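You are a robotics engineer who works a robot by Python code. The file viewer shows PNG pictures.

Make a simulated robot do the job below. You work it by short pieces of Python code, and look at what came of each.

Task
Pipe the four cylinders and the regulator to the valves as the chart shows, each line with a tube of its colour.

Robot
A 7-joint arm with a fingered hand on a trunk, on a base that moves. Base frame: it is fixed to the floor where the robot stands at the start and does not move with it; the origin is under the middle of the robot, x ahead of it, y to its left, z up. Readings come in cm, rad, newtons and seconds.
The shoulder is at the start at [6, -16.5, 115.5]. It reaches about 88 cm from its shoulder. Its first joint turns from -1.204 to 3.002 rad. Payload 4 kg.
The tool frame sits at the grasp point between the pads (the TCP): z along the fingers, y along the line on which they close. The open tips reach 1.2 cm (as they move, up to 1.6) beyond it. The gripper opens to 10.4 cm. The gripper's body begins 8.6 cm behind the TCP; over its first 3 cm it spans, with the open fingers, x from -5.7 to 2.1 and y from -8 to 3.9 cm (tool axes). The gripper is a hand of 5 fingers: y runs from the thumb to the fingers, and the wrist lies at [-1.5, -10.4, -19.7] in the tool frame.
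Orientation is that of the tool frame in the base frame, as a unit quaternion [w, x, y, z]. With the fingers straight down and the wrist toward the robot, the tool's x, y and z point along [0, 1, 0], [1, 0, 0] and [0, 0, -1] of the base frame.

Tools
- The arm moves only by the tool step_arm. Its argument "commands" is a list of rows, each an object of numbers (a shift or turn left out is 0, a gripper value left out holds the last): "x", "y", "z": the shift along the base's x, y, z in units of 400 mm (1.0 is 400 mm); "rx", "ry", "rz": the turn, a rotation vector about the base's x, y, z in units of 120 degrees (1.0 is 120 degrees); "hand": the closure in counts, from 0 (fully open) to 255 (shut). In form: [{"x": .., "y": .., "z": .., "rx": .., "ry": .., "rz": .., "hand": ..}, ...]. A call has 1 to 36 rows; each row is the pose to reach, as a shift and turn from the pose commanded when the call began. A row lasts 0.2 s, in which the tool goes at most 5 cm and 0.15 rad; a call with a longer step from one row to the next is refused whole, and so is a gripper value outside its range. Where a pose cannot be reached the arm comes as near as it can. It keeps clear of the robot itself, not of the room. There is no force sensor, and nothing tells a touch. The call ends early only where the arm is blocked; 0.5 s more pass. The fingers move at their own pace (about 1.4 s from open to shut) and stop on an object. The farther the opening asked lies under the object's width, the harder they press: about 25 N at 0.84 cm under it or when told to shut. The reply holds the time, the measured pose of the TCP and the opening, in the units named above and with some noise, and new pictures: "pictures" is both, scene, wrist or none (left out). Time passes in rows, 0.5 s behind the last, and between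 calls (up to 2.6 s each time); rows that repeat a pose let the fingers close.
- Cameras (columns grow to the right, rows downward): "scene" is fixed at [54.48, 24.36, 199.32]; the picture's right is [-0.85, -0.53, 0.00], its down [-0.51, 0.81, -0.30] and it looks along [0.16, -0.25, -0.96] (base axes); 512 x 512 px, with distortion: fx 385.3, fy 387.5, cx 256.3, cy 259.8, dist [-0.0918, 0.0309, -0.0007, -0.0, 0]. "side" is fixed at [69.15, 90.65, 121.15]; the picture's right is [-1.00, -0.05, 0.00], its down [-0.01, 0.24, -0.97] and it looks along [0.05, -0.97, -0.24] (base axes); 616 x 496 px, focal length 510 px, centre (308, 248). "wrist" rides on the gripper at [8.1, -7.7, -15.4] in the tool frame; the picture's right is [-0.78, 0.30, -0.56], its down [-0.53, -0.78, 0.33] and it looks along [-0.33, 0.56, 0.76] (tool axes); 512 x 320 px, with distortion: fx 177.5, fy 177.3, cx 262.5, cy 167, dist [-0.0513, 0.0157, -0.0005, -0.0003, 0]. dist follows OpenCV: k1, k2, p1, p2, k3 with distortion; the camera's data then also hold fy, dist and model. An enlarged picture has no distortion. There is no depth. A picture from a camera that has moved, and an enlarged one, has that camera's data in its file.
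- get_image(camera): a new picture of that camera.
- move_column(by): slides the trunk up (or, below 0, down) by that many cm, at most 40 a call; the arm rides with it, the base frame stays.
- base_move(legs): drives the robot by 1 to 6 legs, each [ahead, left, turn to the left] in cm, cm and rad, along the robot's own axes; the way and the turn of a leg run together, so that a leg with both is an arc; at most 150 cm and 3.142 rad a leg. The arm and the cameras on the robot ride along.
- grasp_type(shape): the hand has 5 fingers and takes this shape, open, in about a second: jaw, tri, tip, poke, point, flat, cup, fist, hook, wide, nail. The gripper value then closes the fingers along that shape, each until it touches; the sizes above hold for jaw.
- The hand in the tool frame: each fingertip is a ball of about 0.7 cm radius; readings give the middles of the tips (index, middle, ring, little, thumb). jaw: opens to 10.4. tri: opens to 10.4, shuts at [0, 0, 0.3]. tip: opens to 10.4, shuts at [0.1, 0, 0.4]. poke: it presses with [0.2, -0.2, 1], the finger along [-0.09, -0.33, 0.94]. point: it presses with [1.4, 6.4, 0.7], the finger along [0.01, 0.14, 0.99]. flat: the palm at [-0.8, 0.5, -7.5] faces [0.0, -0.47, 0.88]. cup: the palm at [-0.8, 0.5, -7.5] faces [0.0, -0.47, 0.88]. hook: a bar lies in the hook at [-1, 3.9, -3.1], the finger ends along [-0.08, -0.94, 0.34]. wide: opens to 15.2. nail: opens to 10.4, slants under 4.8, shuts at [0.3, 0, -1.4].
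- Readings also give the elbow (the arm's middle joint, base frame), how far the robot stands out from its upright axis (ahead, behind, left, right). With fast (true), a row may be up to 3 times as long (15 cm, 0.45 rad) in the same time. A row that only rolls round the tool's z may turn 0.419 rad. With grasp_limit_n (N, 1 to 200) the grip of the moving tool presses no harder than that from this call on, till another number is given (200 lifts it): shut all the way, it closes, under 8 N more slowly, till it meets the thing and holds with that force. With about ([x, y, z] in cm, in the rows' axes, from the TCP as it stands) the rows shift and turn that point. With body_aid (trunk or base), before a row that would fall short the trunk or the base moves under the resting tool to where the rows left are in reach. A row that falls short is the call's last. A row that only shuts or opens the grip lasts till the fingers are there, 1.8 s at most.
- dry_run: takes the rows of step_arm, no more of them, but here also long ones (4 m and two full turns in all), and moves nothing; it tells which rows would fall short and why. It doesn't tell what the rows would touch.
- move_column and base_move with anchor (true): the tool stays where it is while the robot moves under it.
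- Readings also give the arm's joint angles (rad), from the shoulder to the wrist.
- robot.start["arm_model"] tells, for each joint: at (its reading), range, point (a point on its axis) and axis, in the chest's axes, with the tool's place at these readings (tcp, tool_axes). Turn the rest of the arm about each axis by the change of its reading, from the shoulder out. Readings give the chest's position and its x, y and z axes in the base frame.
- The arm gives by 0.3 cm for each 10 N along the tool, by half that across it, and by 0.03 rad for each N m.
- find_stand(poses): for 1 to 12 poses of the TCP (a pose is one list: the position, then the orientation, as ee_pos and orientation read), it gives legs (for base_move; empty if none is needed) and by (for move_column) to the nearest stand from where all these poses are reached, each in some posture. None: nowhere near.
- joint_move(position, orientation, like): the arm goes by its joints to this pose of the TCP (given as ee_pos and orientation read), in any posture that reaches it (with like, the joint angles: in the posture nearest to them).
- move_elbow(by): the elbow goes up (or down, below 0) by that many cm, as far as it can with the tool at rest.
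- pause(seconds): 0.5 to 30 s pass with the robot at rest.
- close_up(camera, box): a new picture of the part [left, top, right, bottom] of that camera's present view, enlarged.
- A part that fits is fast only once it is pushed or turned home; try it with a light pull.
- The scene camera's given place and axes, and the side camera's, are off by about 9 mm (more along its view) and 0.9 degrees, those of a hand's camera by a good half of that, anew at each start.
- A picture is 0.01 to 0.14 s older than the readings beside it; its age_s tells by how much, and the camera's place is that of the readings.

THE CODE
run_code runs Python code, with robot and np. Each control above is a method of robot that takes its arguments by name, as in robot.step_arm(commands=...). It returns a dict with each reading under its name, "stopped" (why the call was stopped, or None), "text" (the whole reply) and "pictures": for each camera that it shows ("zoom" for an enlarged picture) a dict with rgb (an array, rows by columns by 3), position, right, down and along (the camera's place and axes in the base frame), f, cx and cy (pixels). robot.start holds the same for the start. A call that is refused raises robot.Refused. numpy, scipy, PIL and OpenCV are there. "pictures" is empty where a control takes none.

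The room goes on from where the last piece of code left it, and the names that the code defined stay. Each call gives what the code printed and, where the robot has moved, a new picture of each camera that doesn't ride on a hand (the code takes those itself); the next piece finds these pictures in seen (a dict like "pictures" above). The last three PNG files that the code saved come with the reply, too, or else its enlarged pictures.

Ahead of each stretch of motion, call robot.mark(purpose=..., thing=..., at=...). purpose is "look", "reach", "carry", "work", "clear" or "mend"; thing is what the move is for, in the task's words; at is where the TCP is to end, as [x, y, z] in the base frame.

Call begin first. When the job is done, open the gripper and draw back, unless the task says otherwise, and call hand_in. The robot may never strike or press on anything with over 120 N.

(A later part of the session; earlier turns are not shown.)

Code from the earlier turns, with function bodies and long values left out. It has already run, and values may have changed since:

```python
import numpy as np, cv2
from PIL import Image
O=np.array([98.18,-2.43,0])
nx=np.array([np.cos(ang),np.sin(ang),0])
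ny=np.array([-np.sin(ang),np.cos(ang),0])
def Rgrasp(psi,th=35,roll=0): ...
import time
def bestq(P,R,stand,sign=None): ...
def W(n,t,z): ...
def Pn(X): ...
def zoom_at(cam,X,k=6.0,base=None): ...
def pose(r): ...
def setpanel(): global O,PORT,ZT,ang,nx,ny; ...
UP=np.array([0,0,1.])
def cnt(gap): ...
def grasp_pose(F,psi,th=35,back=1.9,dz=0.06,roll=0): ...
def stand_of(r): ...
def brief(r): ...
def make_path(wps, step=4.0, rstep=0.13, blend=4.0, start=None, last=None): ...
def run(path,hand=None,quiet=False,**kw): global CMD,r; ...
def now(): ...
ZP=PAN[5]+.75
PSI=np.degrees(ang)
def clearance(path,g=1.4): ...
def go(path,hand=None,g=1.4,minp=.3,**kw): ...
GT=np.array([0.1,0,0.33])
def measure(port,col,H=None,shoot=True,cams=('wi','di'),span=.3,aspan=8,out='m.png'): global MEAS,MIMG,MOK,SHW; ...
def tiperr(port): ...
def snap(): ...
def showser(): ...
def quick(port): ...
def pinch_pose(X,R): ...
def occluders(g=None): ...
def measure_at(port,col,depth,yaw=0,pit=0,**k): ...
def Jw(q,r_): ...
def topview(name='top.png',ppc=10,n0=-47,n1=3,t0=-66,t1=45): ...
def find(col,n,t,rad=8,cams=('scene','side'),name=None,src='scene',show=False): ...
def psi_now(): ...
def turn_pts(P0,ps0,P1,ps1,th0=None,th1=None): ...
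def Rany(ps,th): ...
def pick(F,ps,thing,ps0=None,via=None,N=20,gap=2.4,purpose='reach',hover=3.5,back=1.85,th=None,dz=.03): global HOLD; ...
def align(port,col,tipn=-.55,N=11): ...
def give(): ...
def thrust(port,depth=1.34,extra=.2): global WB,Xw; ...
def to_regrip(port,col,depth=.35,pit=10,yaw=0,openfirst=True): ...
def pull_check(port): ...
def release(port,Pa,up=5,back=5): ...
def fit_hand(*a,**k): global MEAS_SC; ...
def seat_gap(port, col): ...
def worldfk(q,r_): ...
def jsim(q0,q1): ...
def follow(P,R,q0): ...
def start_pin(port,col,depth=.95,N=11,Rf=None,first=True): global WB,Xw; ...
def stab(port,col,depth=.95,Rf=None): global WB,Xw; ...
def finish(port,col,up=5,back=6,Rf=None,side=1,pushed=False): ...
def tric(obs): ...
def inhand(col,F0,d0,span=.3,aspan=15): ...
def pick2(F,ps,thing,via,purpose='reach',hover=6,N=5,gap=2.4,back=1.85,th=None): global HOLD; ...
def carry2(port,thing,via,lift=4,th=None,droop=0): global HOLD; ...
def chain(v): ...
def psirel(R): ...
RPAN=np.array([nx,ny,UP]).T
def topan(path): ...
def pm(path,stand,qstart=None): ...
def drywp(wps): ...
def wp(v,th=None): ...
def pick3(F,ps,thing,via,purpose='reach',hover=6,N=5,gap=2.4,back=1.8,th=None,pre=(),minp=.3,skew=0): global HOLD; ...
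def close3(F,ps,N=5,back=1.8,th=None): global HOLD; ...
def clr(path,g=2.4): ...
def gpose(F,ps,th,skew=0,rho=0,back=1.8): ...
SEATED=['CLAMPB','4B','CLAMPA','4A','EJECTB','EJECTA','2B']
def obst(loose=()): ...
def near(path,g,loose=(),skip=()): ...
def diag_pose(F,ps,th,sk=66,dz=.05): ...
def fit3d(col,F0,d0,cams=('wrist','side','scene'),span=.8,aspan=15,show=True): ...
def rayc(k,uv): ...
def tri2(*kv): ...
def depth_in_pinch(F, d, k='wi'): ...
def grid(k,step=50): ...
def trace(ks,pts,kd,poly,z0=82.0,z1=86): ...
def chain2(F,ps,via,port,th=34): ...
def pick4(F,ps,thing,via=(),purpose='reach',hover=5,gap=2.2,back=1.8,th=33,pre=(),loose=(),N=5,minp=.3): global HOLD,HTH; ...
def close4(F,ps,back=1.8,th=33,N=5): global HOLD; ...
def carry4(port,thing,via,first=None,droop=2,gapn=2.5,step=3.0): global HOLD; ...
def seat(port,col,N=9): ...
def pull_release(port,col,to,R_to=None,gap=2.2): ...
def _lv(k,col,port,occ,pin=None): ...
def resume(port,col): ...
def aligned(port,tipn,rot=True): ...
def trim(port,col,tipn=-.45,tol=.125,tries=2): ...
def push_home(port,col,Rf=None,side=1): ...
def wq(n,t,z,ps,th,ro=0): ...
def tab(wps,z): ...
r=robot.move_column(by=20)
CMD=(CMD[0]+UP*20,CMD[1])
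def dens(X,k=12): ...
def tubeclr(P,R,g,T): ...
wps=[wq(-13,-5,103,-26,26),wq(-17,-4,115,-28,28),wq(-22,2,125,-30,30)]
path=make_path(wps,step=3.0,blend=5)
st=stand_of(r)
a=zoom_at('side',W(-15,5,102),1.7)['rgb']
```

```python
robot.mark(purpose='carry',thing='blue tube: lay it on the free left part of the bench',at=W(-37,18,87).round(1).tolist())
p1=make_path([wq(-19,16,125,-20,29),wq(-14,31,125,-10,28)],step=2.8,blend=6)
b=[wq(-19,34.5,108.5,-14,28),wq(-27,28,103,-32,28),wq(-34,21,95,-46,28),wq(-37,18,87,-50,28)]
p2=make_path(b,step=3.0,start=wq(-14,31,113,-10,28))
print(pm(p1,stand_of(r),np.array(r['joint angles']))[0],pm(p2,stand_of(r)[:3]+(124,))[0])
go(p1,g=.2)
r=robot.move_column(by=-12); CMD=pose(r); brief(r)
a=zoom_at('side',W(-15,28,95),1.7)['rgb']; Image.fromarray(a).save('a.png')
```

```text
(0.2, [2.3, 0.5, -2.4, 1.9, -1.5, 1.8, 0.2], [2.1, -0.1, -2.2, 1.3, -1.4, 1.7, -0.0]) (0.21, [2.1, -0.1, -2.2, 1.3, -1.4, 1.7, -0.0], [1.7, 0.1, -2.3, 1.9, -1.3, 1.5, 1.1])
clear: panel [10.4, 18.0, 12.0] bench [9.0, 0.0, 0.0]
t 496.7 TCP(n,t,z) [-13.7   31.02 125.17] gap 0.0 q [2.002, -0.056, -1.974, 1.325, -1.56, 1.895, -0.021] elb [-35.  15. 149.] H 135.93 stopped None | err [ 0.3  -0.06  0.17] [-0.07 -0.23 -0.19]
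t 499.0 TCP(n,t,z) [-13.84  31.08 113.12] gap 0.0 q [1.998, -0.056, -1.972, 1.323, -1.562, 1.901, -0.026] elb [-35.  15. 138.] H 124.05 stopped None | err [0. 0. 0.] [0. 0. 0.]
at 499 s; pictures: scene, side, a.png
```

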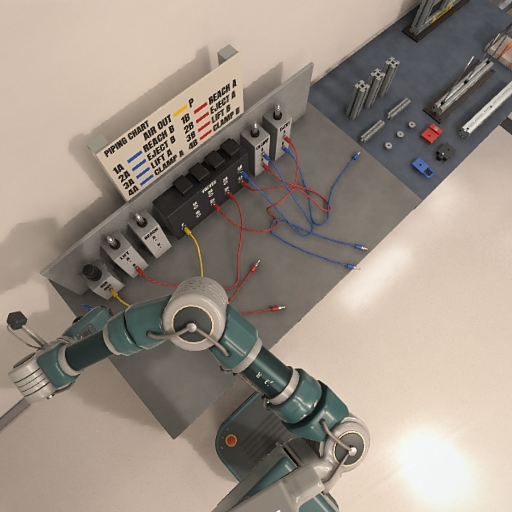

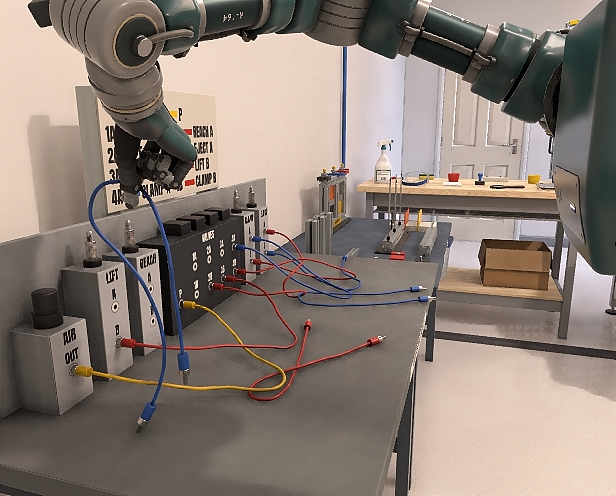

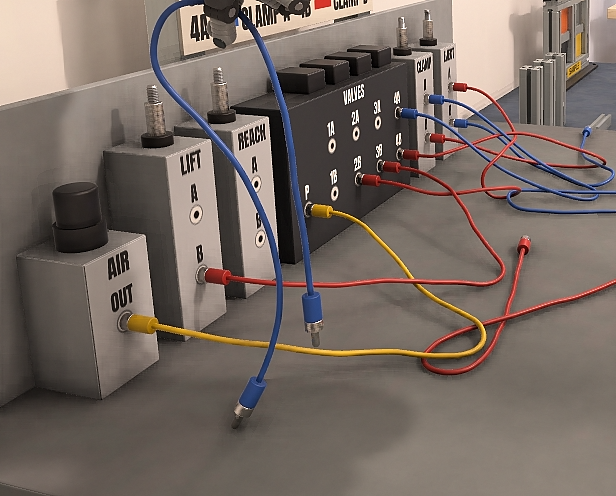

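```python
b=[wq(-18.5,35.5,108.5,-14,28),wq(-27,29,103.5,-32,28),wq(-34,22,96,-46,28),wq(-37,18.5,88,-50,28)]
p2=make_path(b,step=2.8); go(p2,g=.2); time.sleep(.2)
a=zoom_at('side',W(-26,26,85),2.2)['rgb']; Image.fromarray(a).resize((1232,992),Image.LANCZOS).save('a.png')
b=zoom_at('wrist',CMD[0],1.3)['rgb']; Image.fromarray(b).resize((1024,640),Image.LANCZOS).save('b.png')
```

```text
clear: panel [10.8, 18.0, 0.0] bench [6.1, 1.0, 16.0]
t 502.8 TCP(n,t,z) [-36.9   18.47  88.07] gap 0.0 q [1.606, 0.138, -2.218, 1.876, -1.382, 1.662, 1.15] elb [-33.   8. 124.] H 123.64 stopped None | err [ 0.09 -0.05  0.07] [-0.15  0.25  0.17]
at 503 s; pictures: scene, side, a.png, b.png
```

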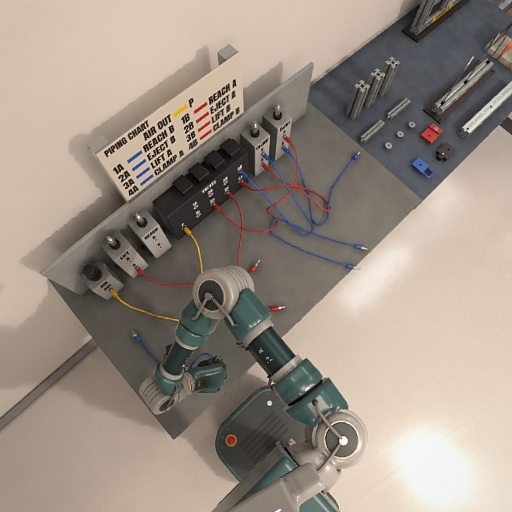

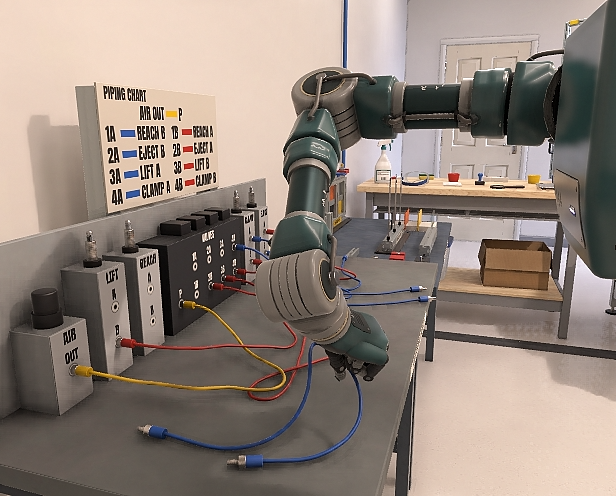

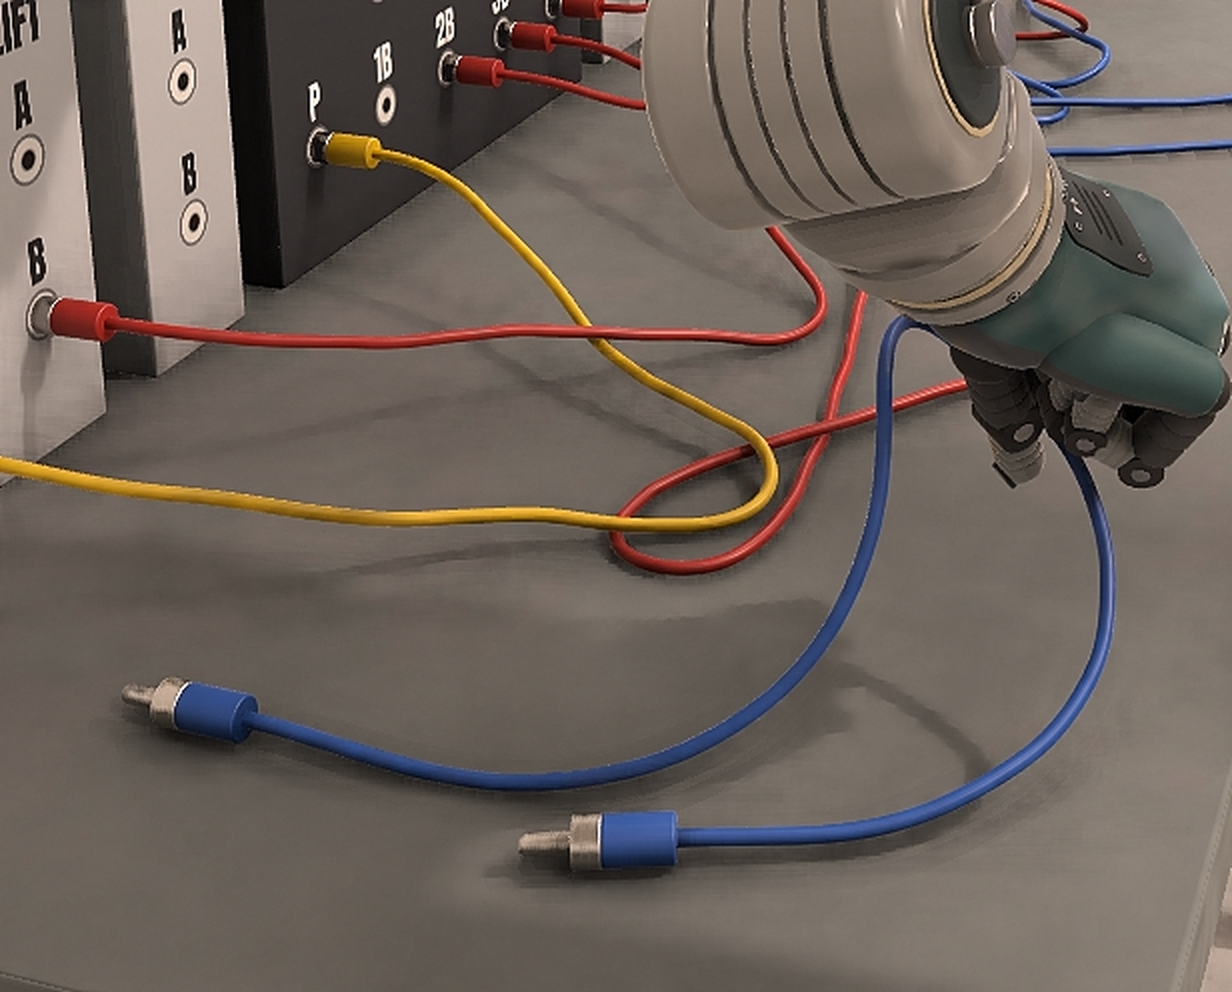

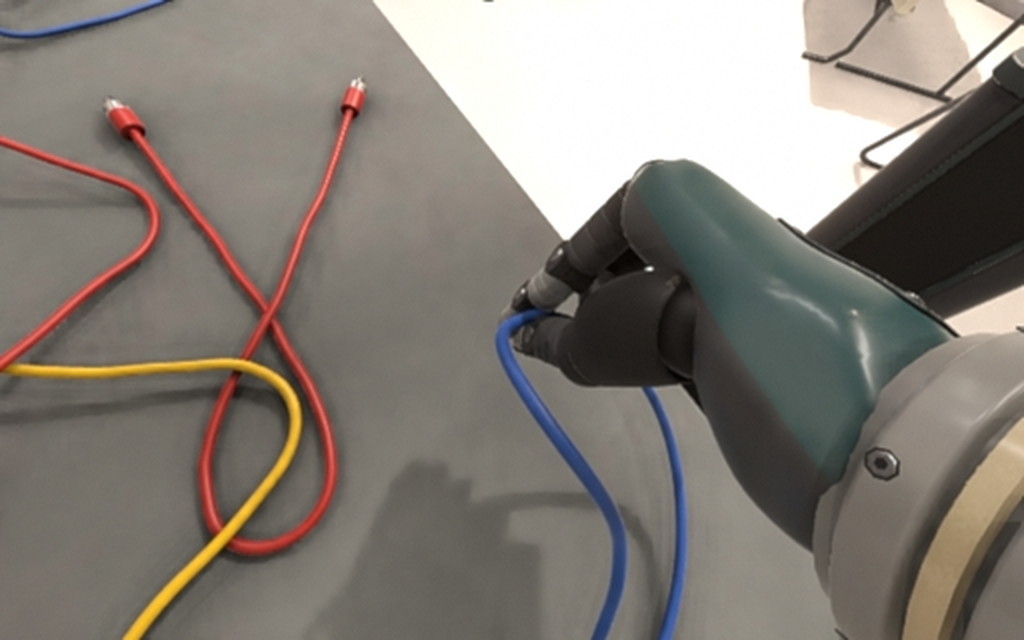

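```python
COLOR='b'
p=make_path([wq(-37,16.5,85.3,-50,28)],step=2.5); clearance(p,2.6); run(p,quiet=True)
robot.mark(purpose='clear',thing='blue tube',at=W(-27,22,95).round(1).tolist())
p=[CMD]+make_path([wq(-37,16.5,90.5,-48,28),wq(-29,21,96,-20,33)],step=3.4,rstep=.135); go(p,cnt(2.4),2.4)
topview()
```

```text
clear: panel [28.5, 18.0, 0.0] bench [3.4, 1.0, 3.0]
clear: panel [25.5, 18.0, 7.0] bench [3.4, 1.0, 0.0]
t 506.6 TCP(n,t,z) [-28.94  20.9   95.86] gap 2.65 q [1.785, 0.113, -2.159, 1.974, -1.621, 1.812, 0.778] elb [-33.   9. 130.] H 123.67 stopped None | err [ 0.03 -0.11 -0.14] [-0.04  0.25  0.19]
at 507 s; pictures: scene, side, top.png
```

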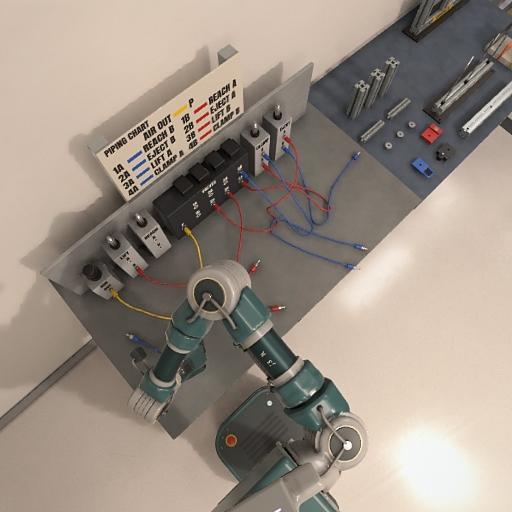

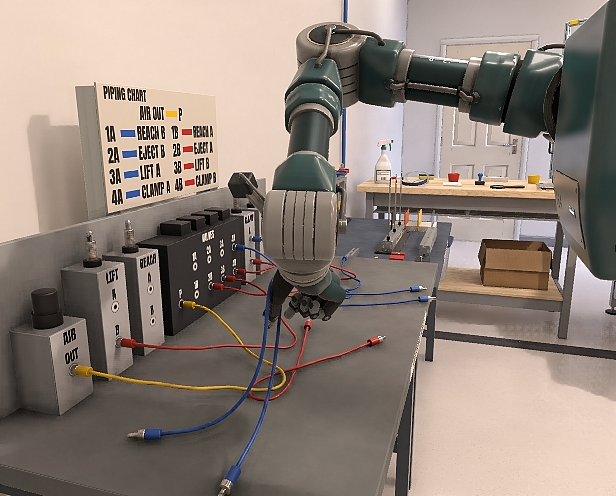

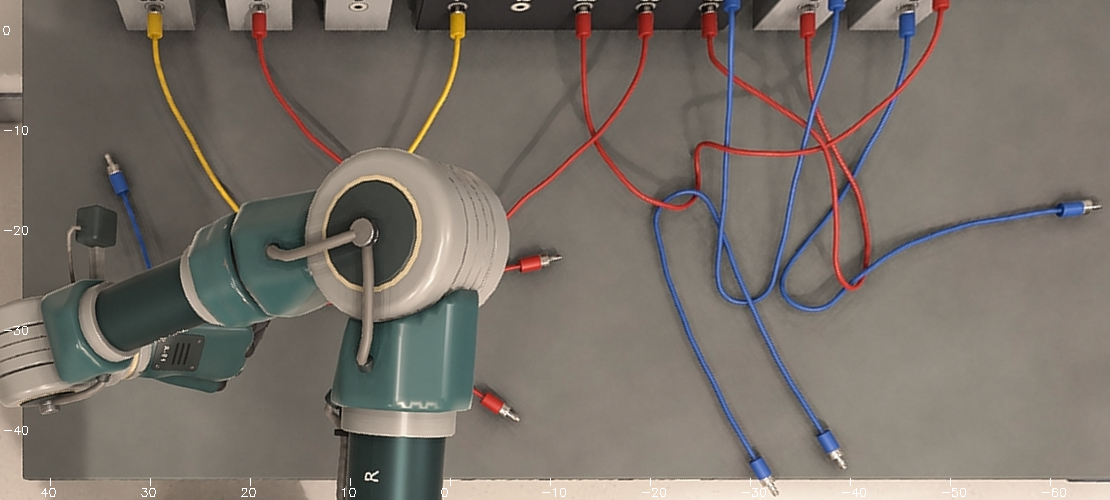

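```python
a=zoom_at('side',W(-26,26,90),2.0)['rgb']; Image.fromarray(a).resize((1232,992),Image.LANCZOS).save('a.png')
b=zoom_at('wrist',CMD[0],2)['rgb']; Image.fromarray(b).resize((1024,640),Image.LANCZOS).save('b.png')
w=robot.get_image(camera='wrist')['pictures']['wrist']['rgb']; Image.fromarray(w).resize((1024,640),Image.LANCZOS).save('c.png')
```

```text
at 507 s; pictures: a.png, b.png, c.png
```

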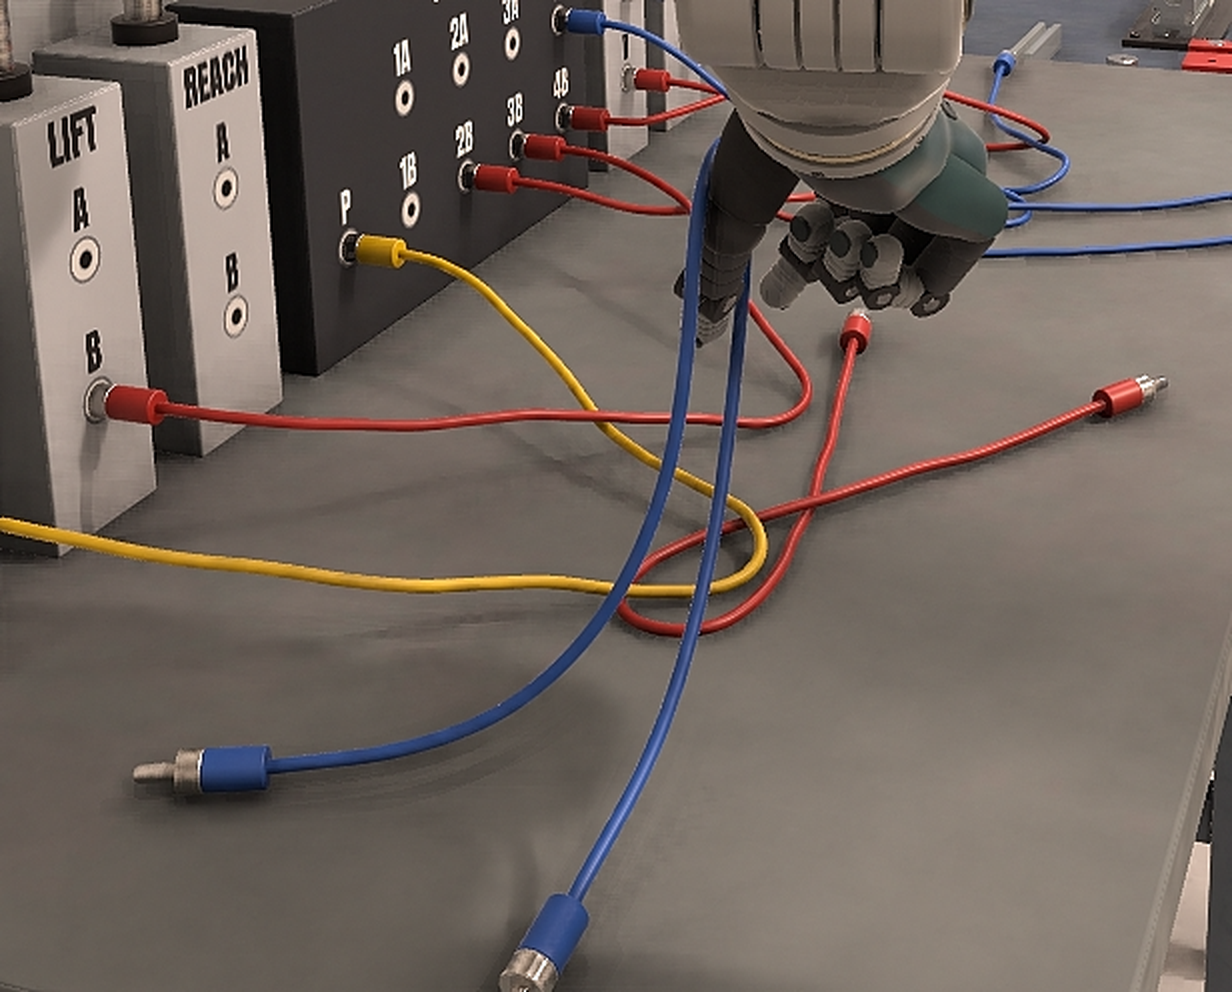

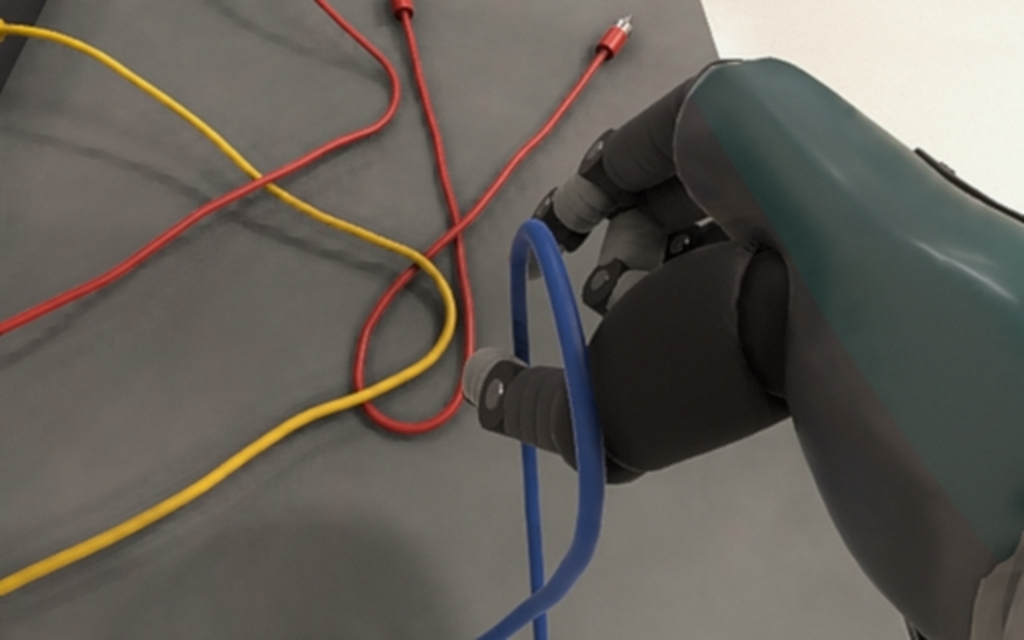

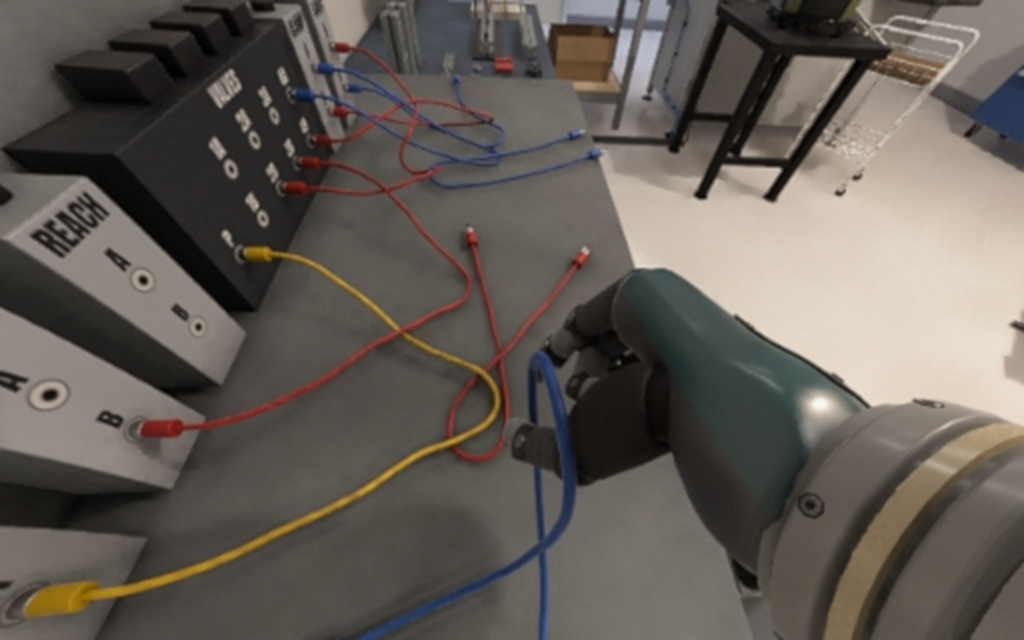

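```python
robot.mark(purpose='mend',thing='blue tube hooked on the thumb',at=W(-35,14,95).round(1).tolist())
p1=make_path([wq(-33.5,16.5,92.5,-36,20),wq(-36.5,13,88.5,-45,8)],step=2.8,rstep=.13)
p2=make_path([wq(-36.5,14,95,-45,8)],step=2.5,start=p1[-1])
print(pm(p1+p2,stand_of(r),np.array(r['joint angles']))[0])
p=p1+[p1[-1]]+p2; h=[None]*(len(p1)-2)+[cnt(8.5)]*(3+len(p2)); go(p,h,8.5); time.sleep(.2)
a=zoom_at('side',W(-26,24,88),2.0)['rgb']; Image.fromarray(a).resize((1232,992),Image.LANCZOS).save('a.png')
w=robot.get_image(camera='wrist')['pictures']['wrist']['rgb']; Image.fromarray(w).resize((1024,640),Image.LANCZOS).save('c.png')
```

```text
(0.31, [1.9, 0.1, -2.2, 2.0, -1.5, 1.7, 0.8], [1.9, 0.5, -2.2, 2.0, -1.2, 1.6, 0.7])
clear: panel [24.1, 18.0, 5.0] bench [6.6, 1.0, 6.0]
t 509.5 TCP(n,t,z) [-36.4   14.03  95.11] gap 8.41 q [1.745, 0.511, -2.065, 2.047, -1.299, 1.723, 0.723] elb [-36.  -4. 128.] H 123.56 stopped None | err [0.1  0.   0.11] [-0.1   0.12  0.3 ]
at 510 s; pictures: scene, side, a.png, c.png
```

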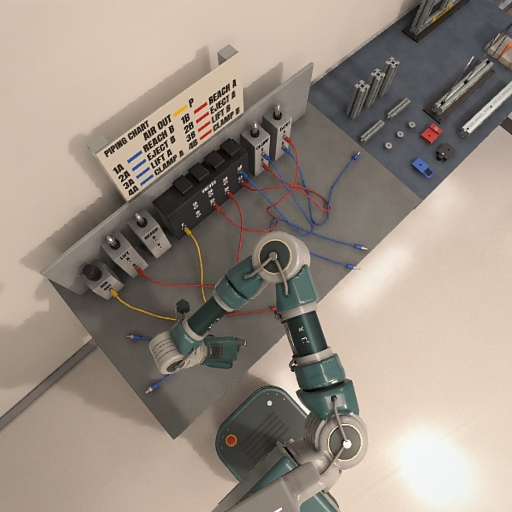

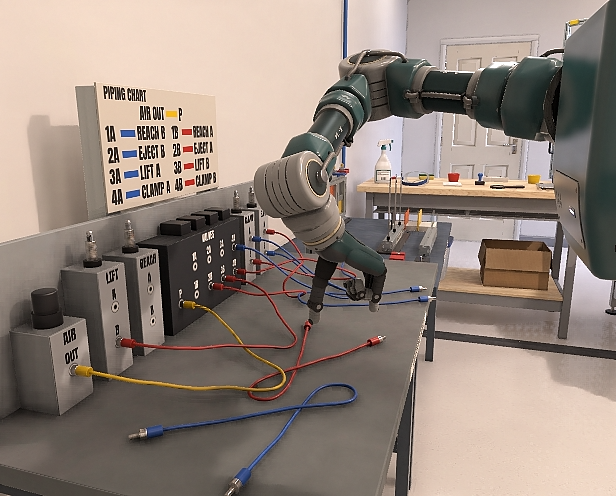

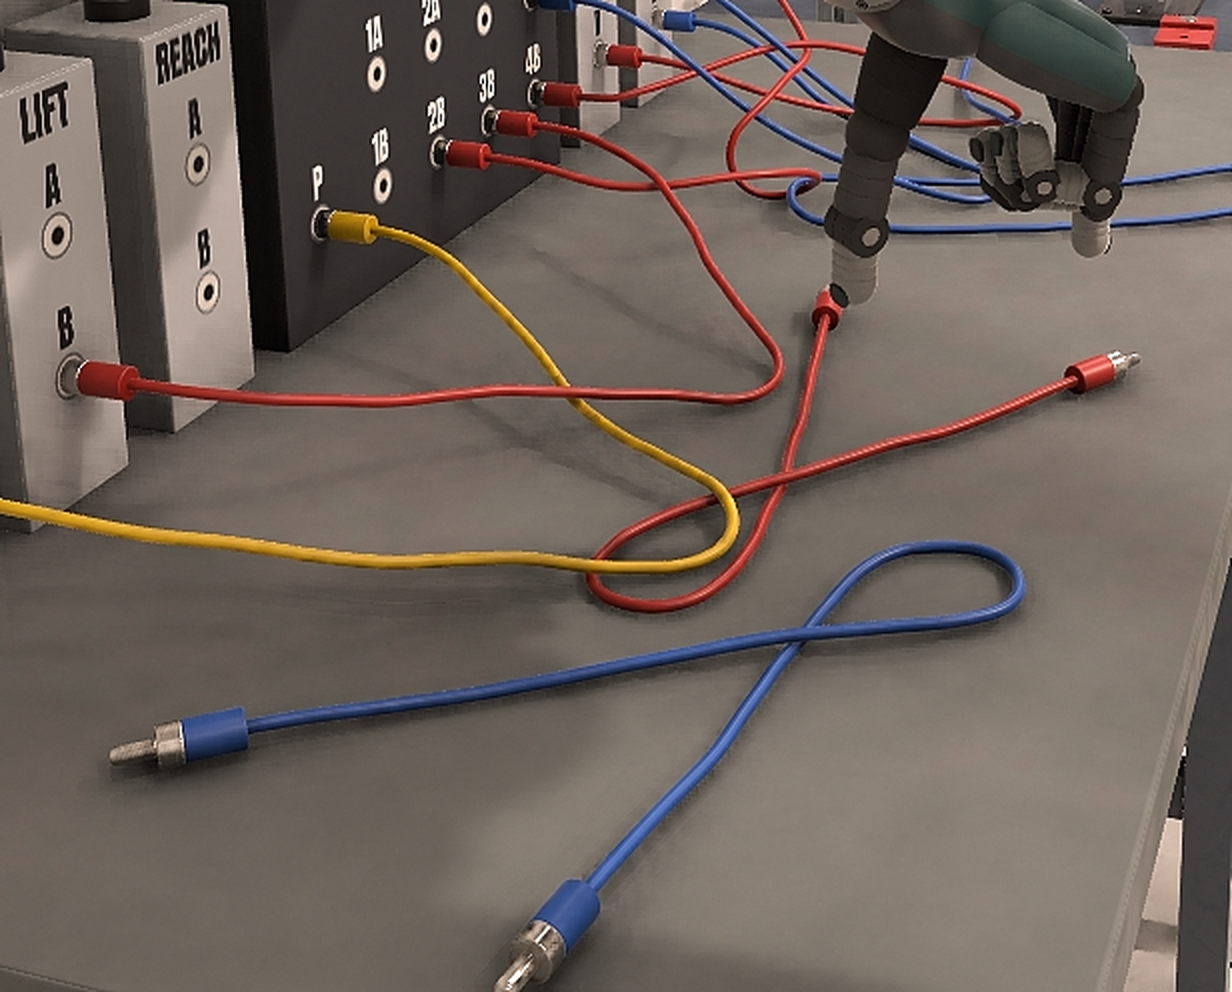

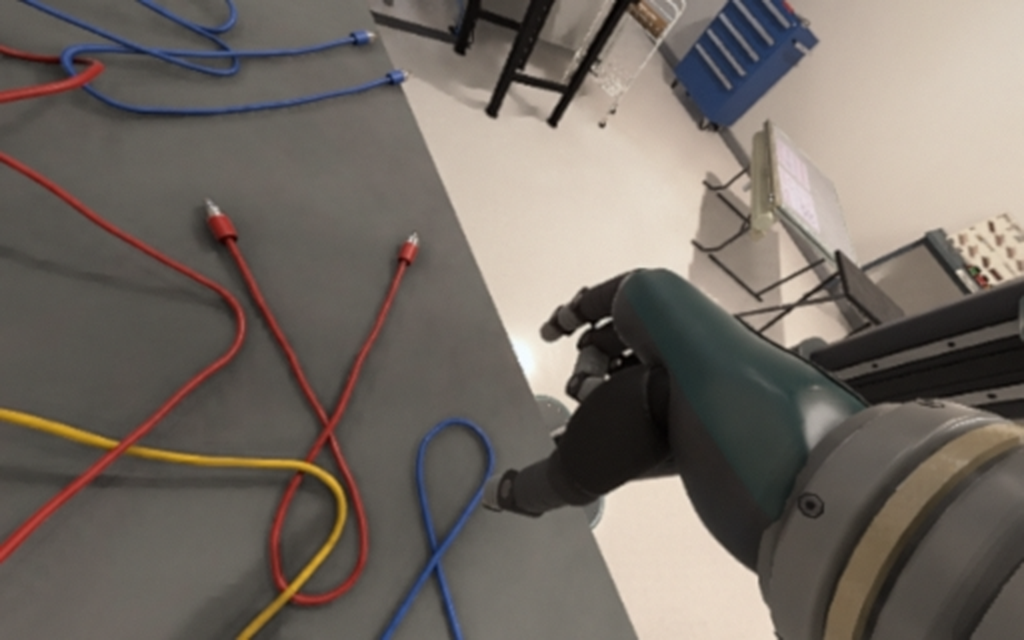

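```python
COLOR='b'
FX,psX=find('b',-14,33.5,5,name='BX'); FY,psY=find('b',-26.5,40,6,name='BY',show=True)
print(tab([grasp_pose(FX,psX,37,back=1.8,dz=.05),grasp_pose(FY,psY,37,back=1.8,dz=.05),grasp_pose(FY,psY,28,back=1.8,dz=.05)],123.6))
print(Pn(PORT['REACHB']).round(2),Pn(PORT['1B']).round(2),Pn(PORT['REACHA']).round(2),Pn(PORT['1A']).round(2))
topview()
```

```text
found [([-14.0, 33.7], 41, np.float64(0.43))]
BX [-13.97  33.66  82.64] psi 41.6 score 0.35
found [([-29.8, 39.2], 84, np.float64(0.46))]
BY [-29.76  39.11  82.64] psi 84.5 score 0.43
[0.2, -0.21, -0.11]
[ 0.    9.47 87.55] [ 0.   -6.01 87.55] [ 0.    9.47 93.54] [ 0.   -6.01 93.54]
at 510 s; pictures: l.png, top.png
```

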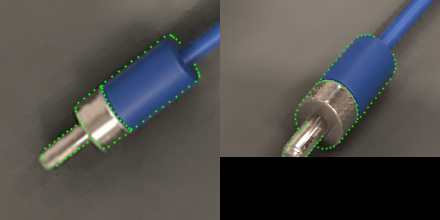

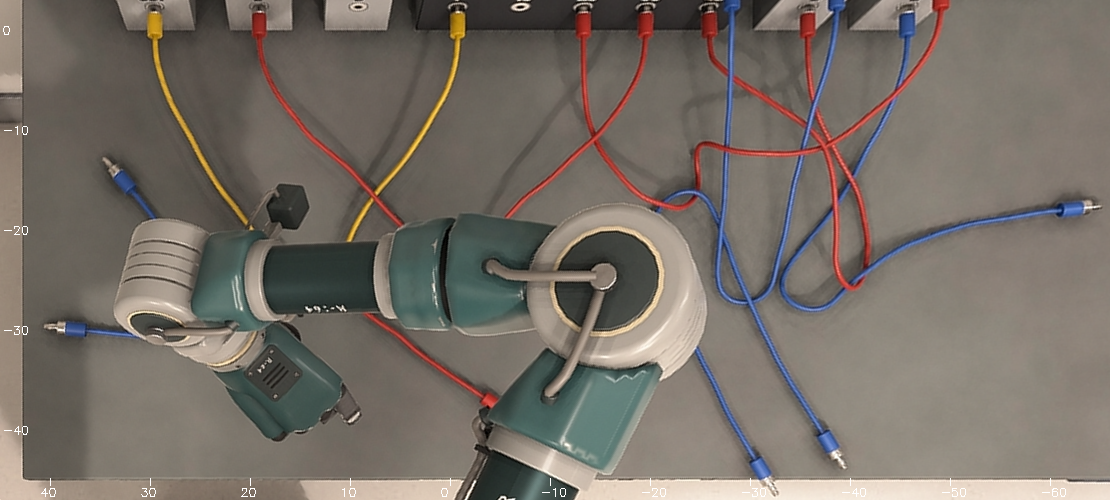

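```python
def mg(P,R,st):
    m,q,e=bestq(Pn(P),RPAN.T@R,st,1); return round(float(m),2)
for (n,t,ps) in ((-29.8,39,84),(-28,37,95),(-28,25,105)):
    F=W(n,t,ZP); print((n,t,ps))
    for bn in (-72,-80,-88):
        print('  ',bn,[(bt,[mg(*grasp_pose(F,PSI+ps,33,back=1.8,dz=.05),(bn,bt,0,H)) for H in (124,136)]) for bt in (27,37,47,57)])
for bn in (-72,-76,-80):
    print(bn,[(bt,[mg(PORT[p]-nx*2.2,Rgrasp(PSI,38),(bn,bt,0,124)) for p in ('REACHB','1A','1B')]) for bt in (27,37,47)])
```

```text
(-29.8, 39, 84)
   -72 [(27, [-0.24, -0.04]), (37, [-0.07, 0.12]), (47, [0.23, 0.33]), (57, [0.48, 0.66])]
   -80 [(27, [-0.11, -0.15]), (37, [0.05, 0.1]), (47, [0.34, 0.39]), (57, [0.66, 0.67])]
   -88 [(27, [0.06, -0.06]), (37, [0.21, 0.2]), (47, [0.46, 0.53]), (57, [0.83, 0.82])]
(-28, 37, 95)
   -72 [(27, [0.0, 0.09]), (37, [0.26, 0.34]), (47, [0.53, 0.55]), (57, [0.4, 1.0])]
   -80 [(27, [0.19, 0.2]), (37, [0.43, 0.48]), (47, [0.73, 0.7]), (57, [0.35, 0.83])]
   -88 [(27, [0.42, 0.5]), (37, [0.66, 0.8]), (47, [0.51, 0.65]), (57, [0.45, 0.79])]
(-28, 25, 105)
   -72 [(27, [0.57, 0.56]), (37, [0.57, 0.85]), (47, [0.58, 0.98]), (57, [0.74, 1.06])]
   -80 [(27, [0.77, 0.55]), (37, [0.35, 0.71]), (47, [0.53, 0.91]), (57, [0.72, 0.69])]
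   -88 [(27, [0.34, 0.6]), (37, [0.44, 0.73]), (47, [0.57, 0.54]), (57, [0.72, -9.0])]
-72 [(27, [0.47, 0.44, 0.4]), (37, [0.41, 0.43, 0.4]), (47, [0.38, 0.47, 0.49])]
-76 [(27, [0.5, 0.49, 0.43]), (37, [0.46, 0.5, 0.47]), (47, [0.45, 0.6, 0.54])]
-80 [(27, [0.54, 0.54, 0.51]), (37, [0.52, 0.56, 0.51]), (47, [0.52, -9.0, -9.0])]
at 510 s; pictures: none, as the robot has not moved
```

```python
COLOR='b'
Pg,Rg=grasp_pose(FX,psX,36,back=1.8,dz=.05)
pth=make_path([wp((-25,25,93,0),26),(Pg+UP*5,Rg),(Pg,Rg)]); print(pm(pth,stand_of(r),np.array(r['joint angles']))[0])
pick4(FX,psX,'blue plug for REACH B',pre=[wp((-25,25,93,0),26)],th=36,loose=[('Y',(FY,psY))])
```

```text
(0.23, [1.8, 0.4, -2.2, 2.0, -1.3, 1.6, 0.7], [1.5, 0.1, -2.3, 1.7, -2.6, 1.3, 0.0])
near: {}
clear: panel [12.9, 1.0, 13.0] bench [1.0, 1.0, 16.0]
t 513.4 TCP(n,t,z) [-15.52  32.2   83.14] gap 2.23 q [1.422, 0.188, -2.21, 1.669, -2.71, 1.328, -0.059] elb [-33.   6. 118.] H 123.79 stopped None | err [-0.02 -0.08  0.24] [-0.14 -0.42  0.05]
at grip: along 0.12 left -0.08 yaw -0.6 score 0.42
closed [0.09, 1.19, 0.51] [0.23, -1.45, 0.41]
at 514 s; pictures: scene, side, l.png
```

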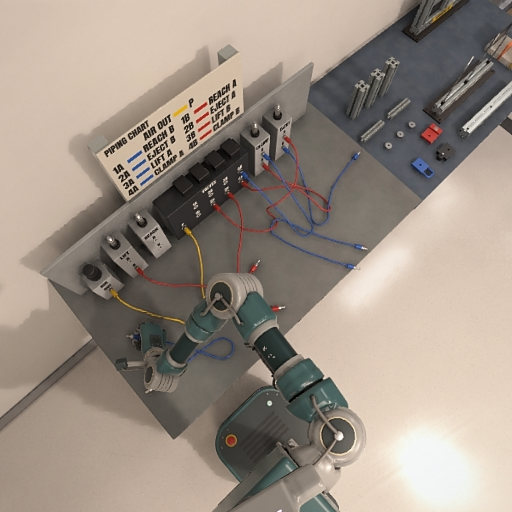

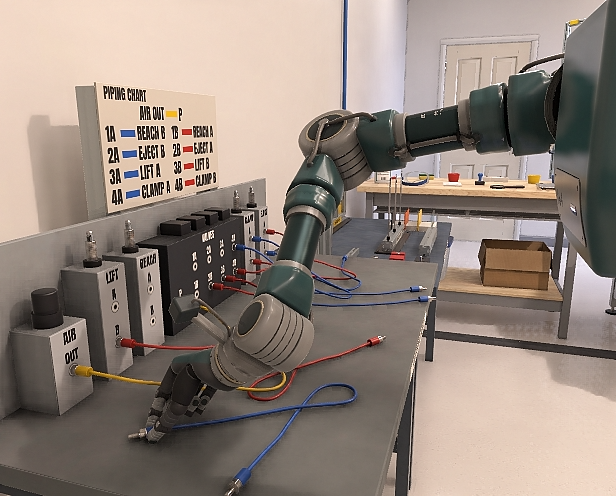

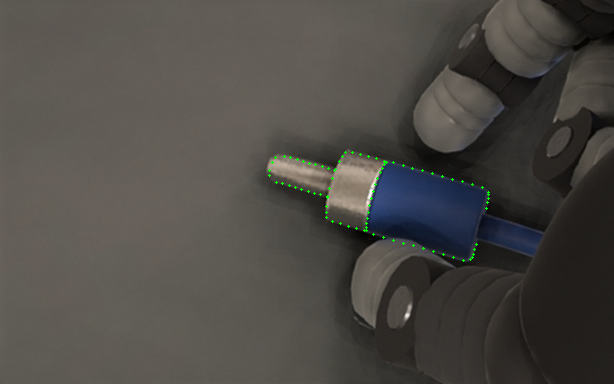

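```python
carry4('REACHB','blue plug to REACH B',via=[(-12.5,22,90.5,20),(-10,11.5,90.3,2)],droop=3)
ok=seat('REACHB','b'); print(ok)
```

```text
near: {}
clear: panel [3.6, 0.0, 13.0] bench [2.2, 1.0, 0.0]
t 517.4 TCP(n,t,z) [-4.48  9.4  87.83] gap 0.83 q [1.478, 0.412, -2.072, 1.34, -2.332, 1.421, -0.143] elb [-34.  -1. 120.] H 124.0 stopped None | err [ 0.12  0.05 -0.11] [-0.03 -0.03  0.2 ]
tips [0.13, 1.09, 0.4] [0.16, -1.32, 0.35]
REACHB tip [-1.11 -0.1  -0.2 ] yaw -1.7 pitch 0.9 | pinch back 1.61 up 0.18 | match [0.87, 0.89] [-0.01  0.07 -0.04] fit [0.391 0.391 0.391]
REACHB tip [-0.6  -0.09 -0.15] yaw 0.0 pitch 1.6 | pinch back 1.62 up 0.29 | match [0.87, 0.9] [-0.11  0.05 -0.05] fit [0.395 0.395 0.395]
REACHB tip [-0.51  0.15  0.09] yaw 2.9 pitch 3.1 | pinch back 1.62 up 0.31 | match [0.85, 0.9] [ 0.06 -0.    0.01] fit [0.349 0.349 0.349]
REACHB tip [-0.57 -0.09 -0.08] yaw 0.7 pitch 2.1 | pinch back 1.57 up 0.34 | match [0.86, 0.9] [-0.04 -0.07  0.03] fit [0.38  0.362 0.358]
REACHB tip [0.31 0.05 0.09] yaw 3.2 pitch 8.3 | pinch back 1.86 up -0.03 | match [0.76, 0.65] [-0.05  0.09 -0.07] fit [0.315 0.314 0.314]
True
at 523 s; pictures: scene, side, m.png, a.png
```

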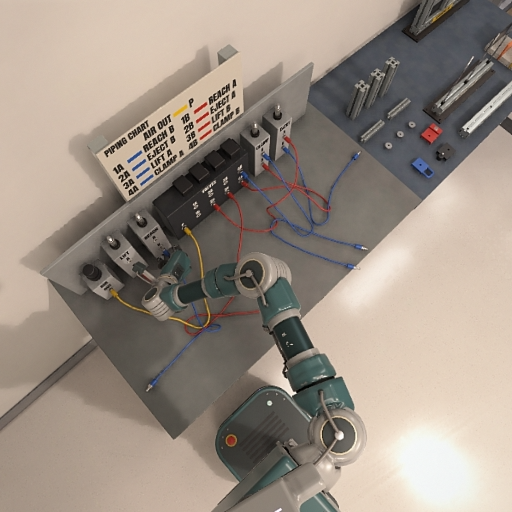

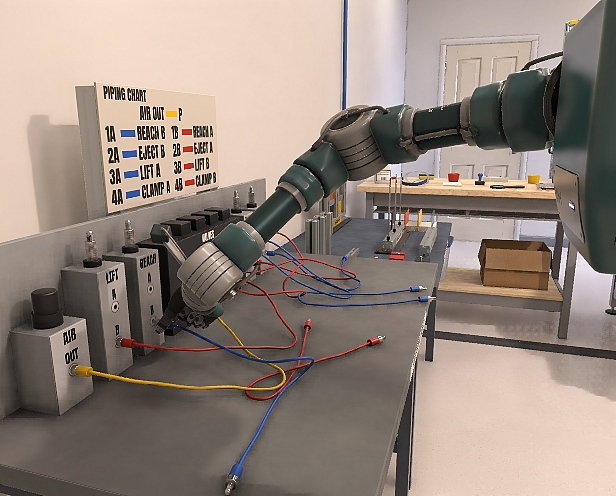

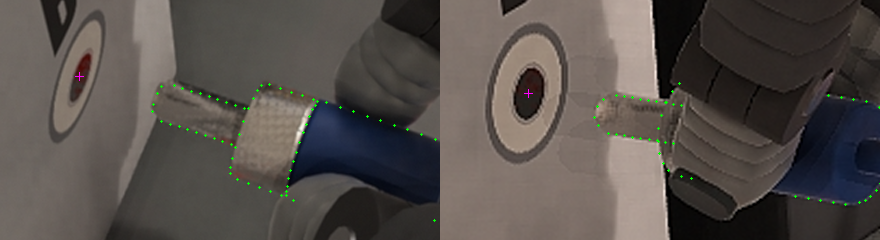

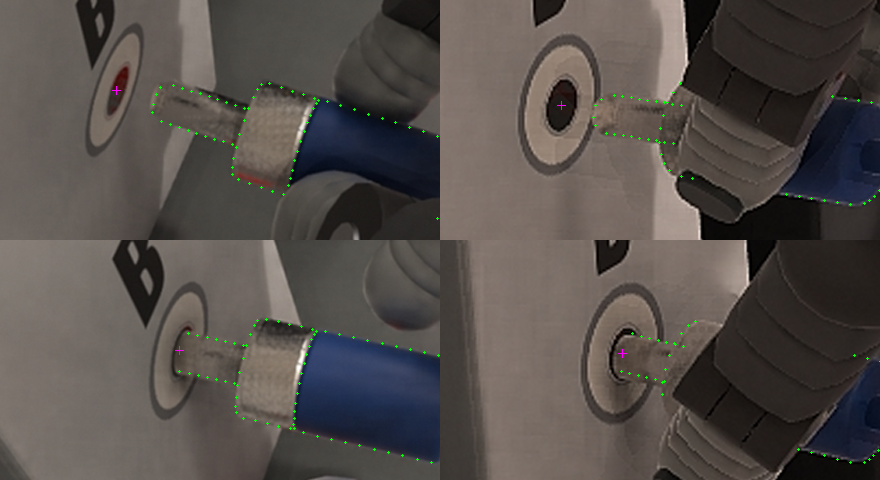

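```python
im=push_home('REACHB','b'); seat_gap('REACHB','b'); Image.fromarray(im).save('a.png')
```

```text
lead [0.74 0.38 0.25] [0.14, 1.18, 0.39] [-0.34, -0.98, 0.19] err [-0.75 -0.52 -0.28]
REACHB stand-off 0.49 (edge 0.06)
at 527 s; pictures: scene, side, a.png
```

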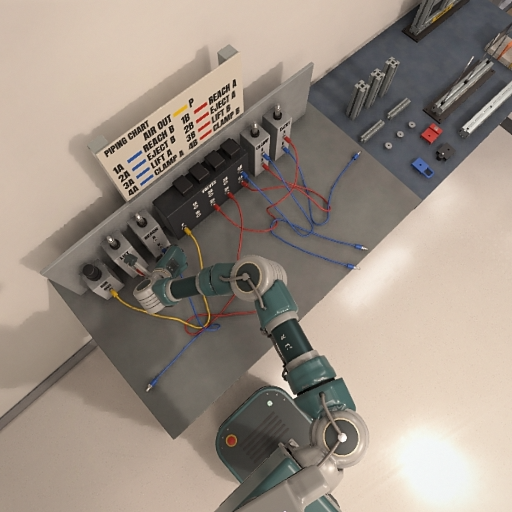

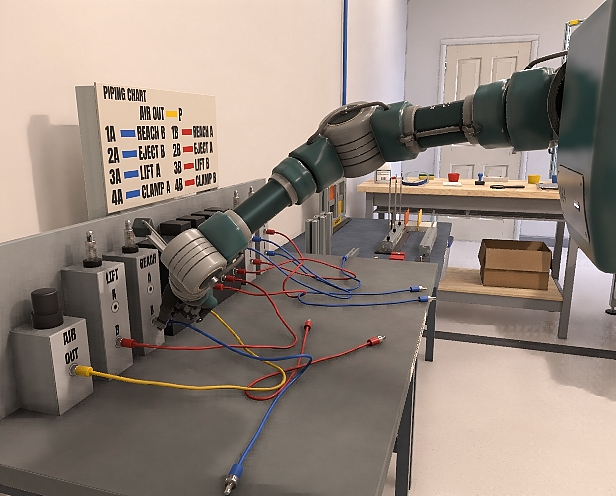

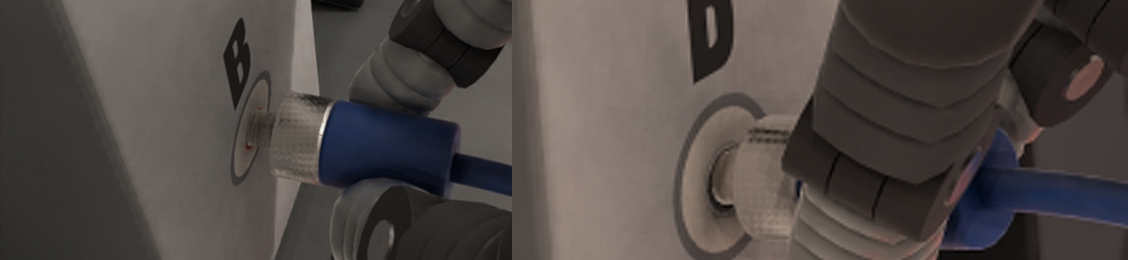

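```python
F0=PORT['REACHB']-nx*.45; H=(CMD[1].T@(F0-CMD[0]),CMD[1].T@nx); measure('REACHB','b',H)
print('hand',(Pn(now()[0]+CMD[1]@GT)-Pn(PORT['REACHB'])).round(2),'cmd',(Pn(CMD[0]+CMD[1]@GT)-Pn(PORT['REACHB'])).round(2),Pn(O+give()).round(2))
```

```text
REACHB tip [0.8  0.12 0.15] yaw 2.6 pitch -1.2 | pinch back 1.71 up -0.26 | match [0.85, 0.6] [-0.09  0.06 -0.04] fit [0.13 0.13 0.13]
hand [-1.95 -0.07  0.08] cmd [-1.2   0.45  0.36] [0.34 0.12 0.32]
at 527 s; pictures: m.png
```

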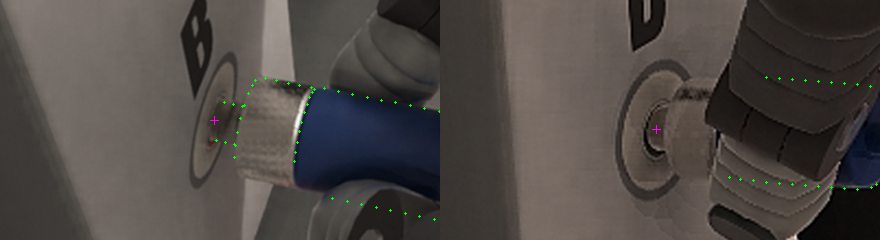

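```python
P0,R0=CMD; run([(P0+nx*.3+ny*.03+UP*.08,R0),(P0+nx*.58+ny*.05+UP*.14,R0)],quiet=True)
print(r['fingertips'][0],r['fingertips'][4],'err',(Pn(now()[0])-Pn(CMD[0])).round(2),'hand',(Pn(now()[0]+CMD[1]@GT)-Pn(PORT['REACHB'])).round(2))
Image.fromarray(quick('REACHB')).save('a.png')
```

```text
[0.14, 1.18, 0.39] [-0.43, -0.95, 0.04] err [-0.64 -0.42 -0.55] hand [-1.25  0.08 -0.04]
at 528 s; pictures: scene, side, a.png
```

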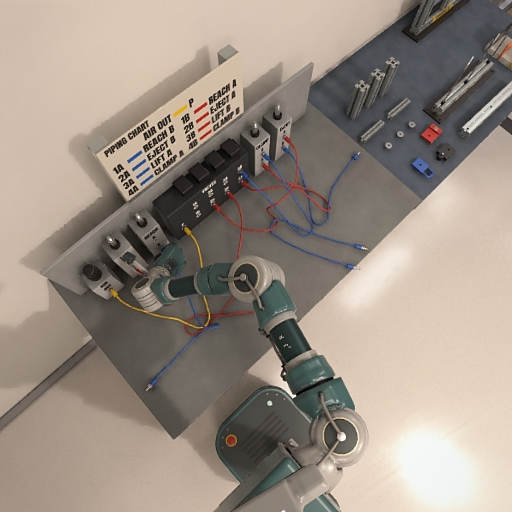

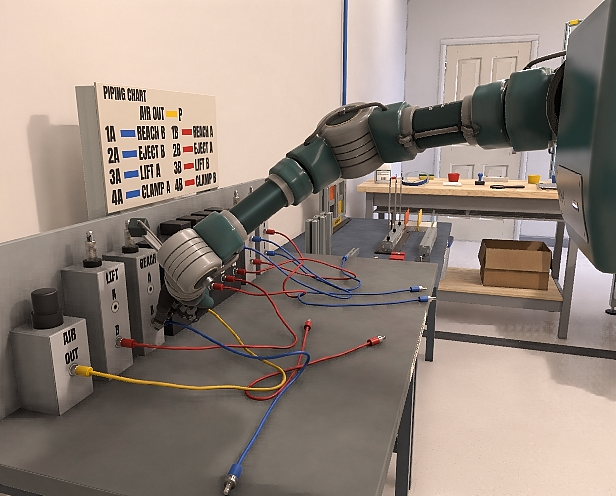

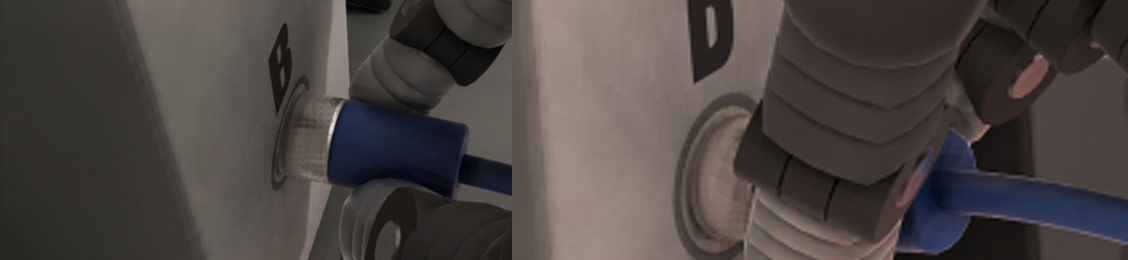

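```python
pull_release('REACHB','b',to=W(-13,4,95),R_to=Rgrasp(PSI-15,36)); print(SEATED); topview()
```

```text
pull lag [ 0.26  0.06 -0.08]
clear: panel [0.6, 0.0, 0.0] bench [5.7, 10.0, 0.0]
REACHB stand-off 0.03 (edge 0.76)
['CLAMPB', '4B', 'CLAMPA', '4A', 'EJECTB', 'EJECTA', '2B', '3B', 'OUT', 'LIFTB', 'P', 'REACHB']
at 530 s; pictures: scene, side, a.png, top.png
```

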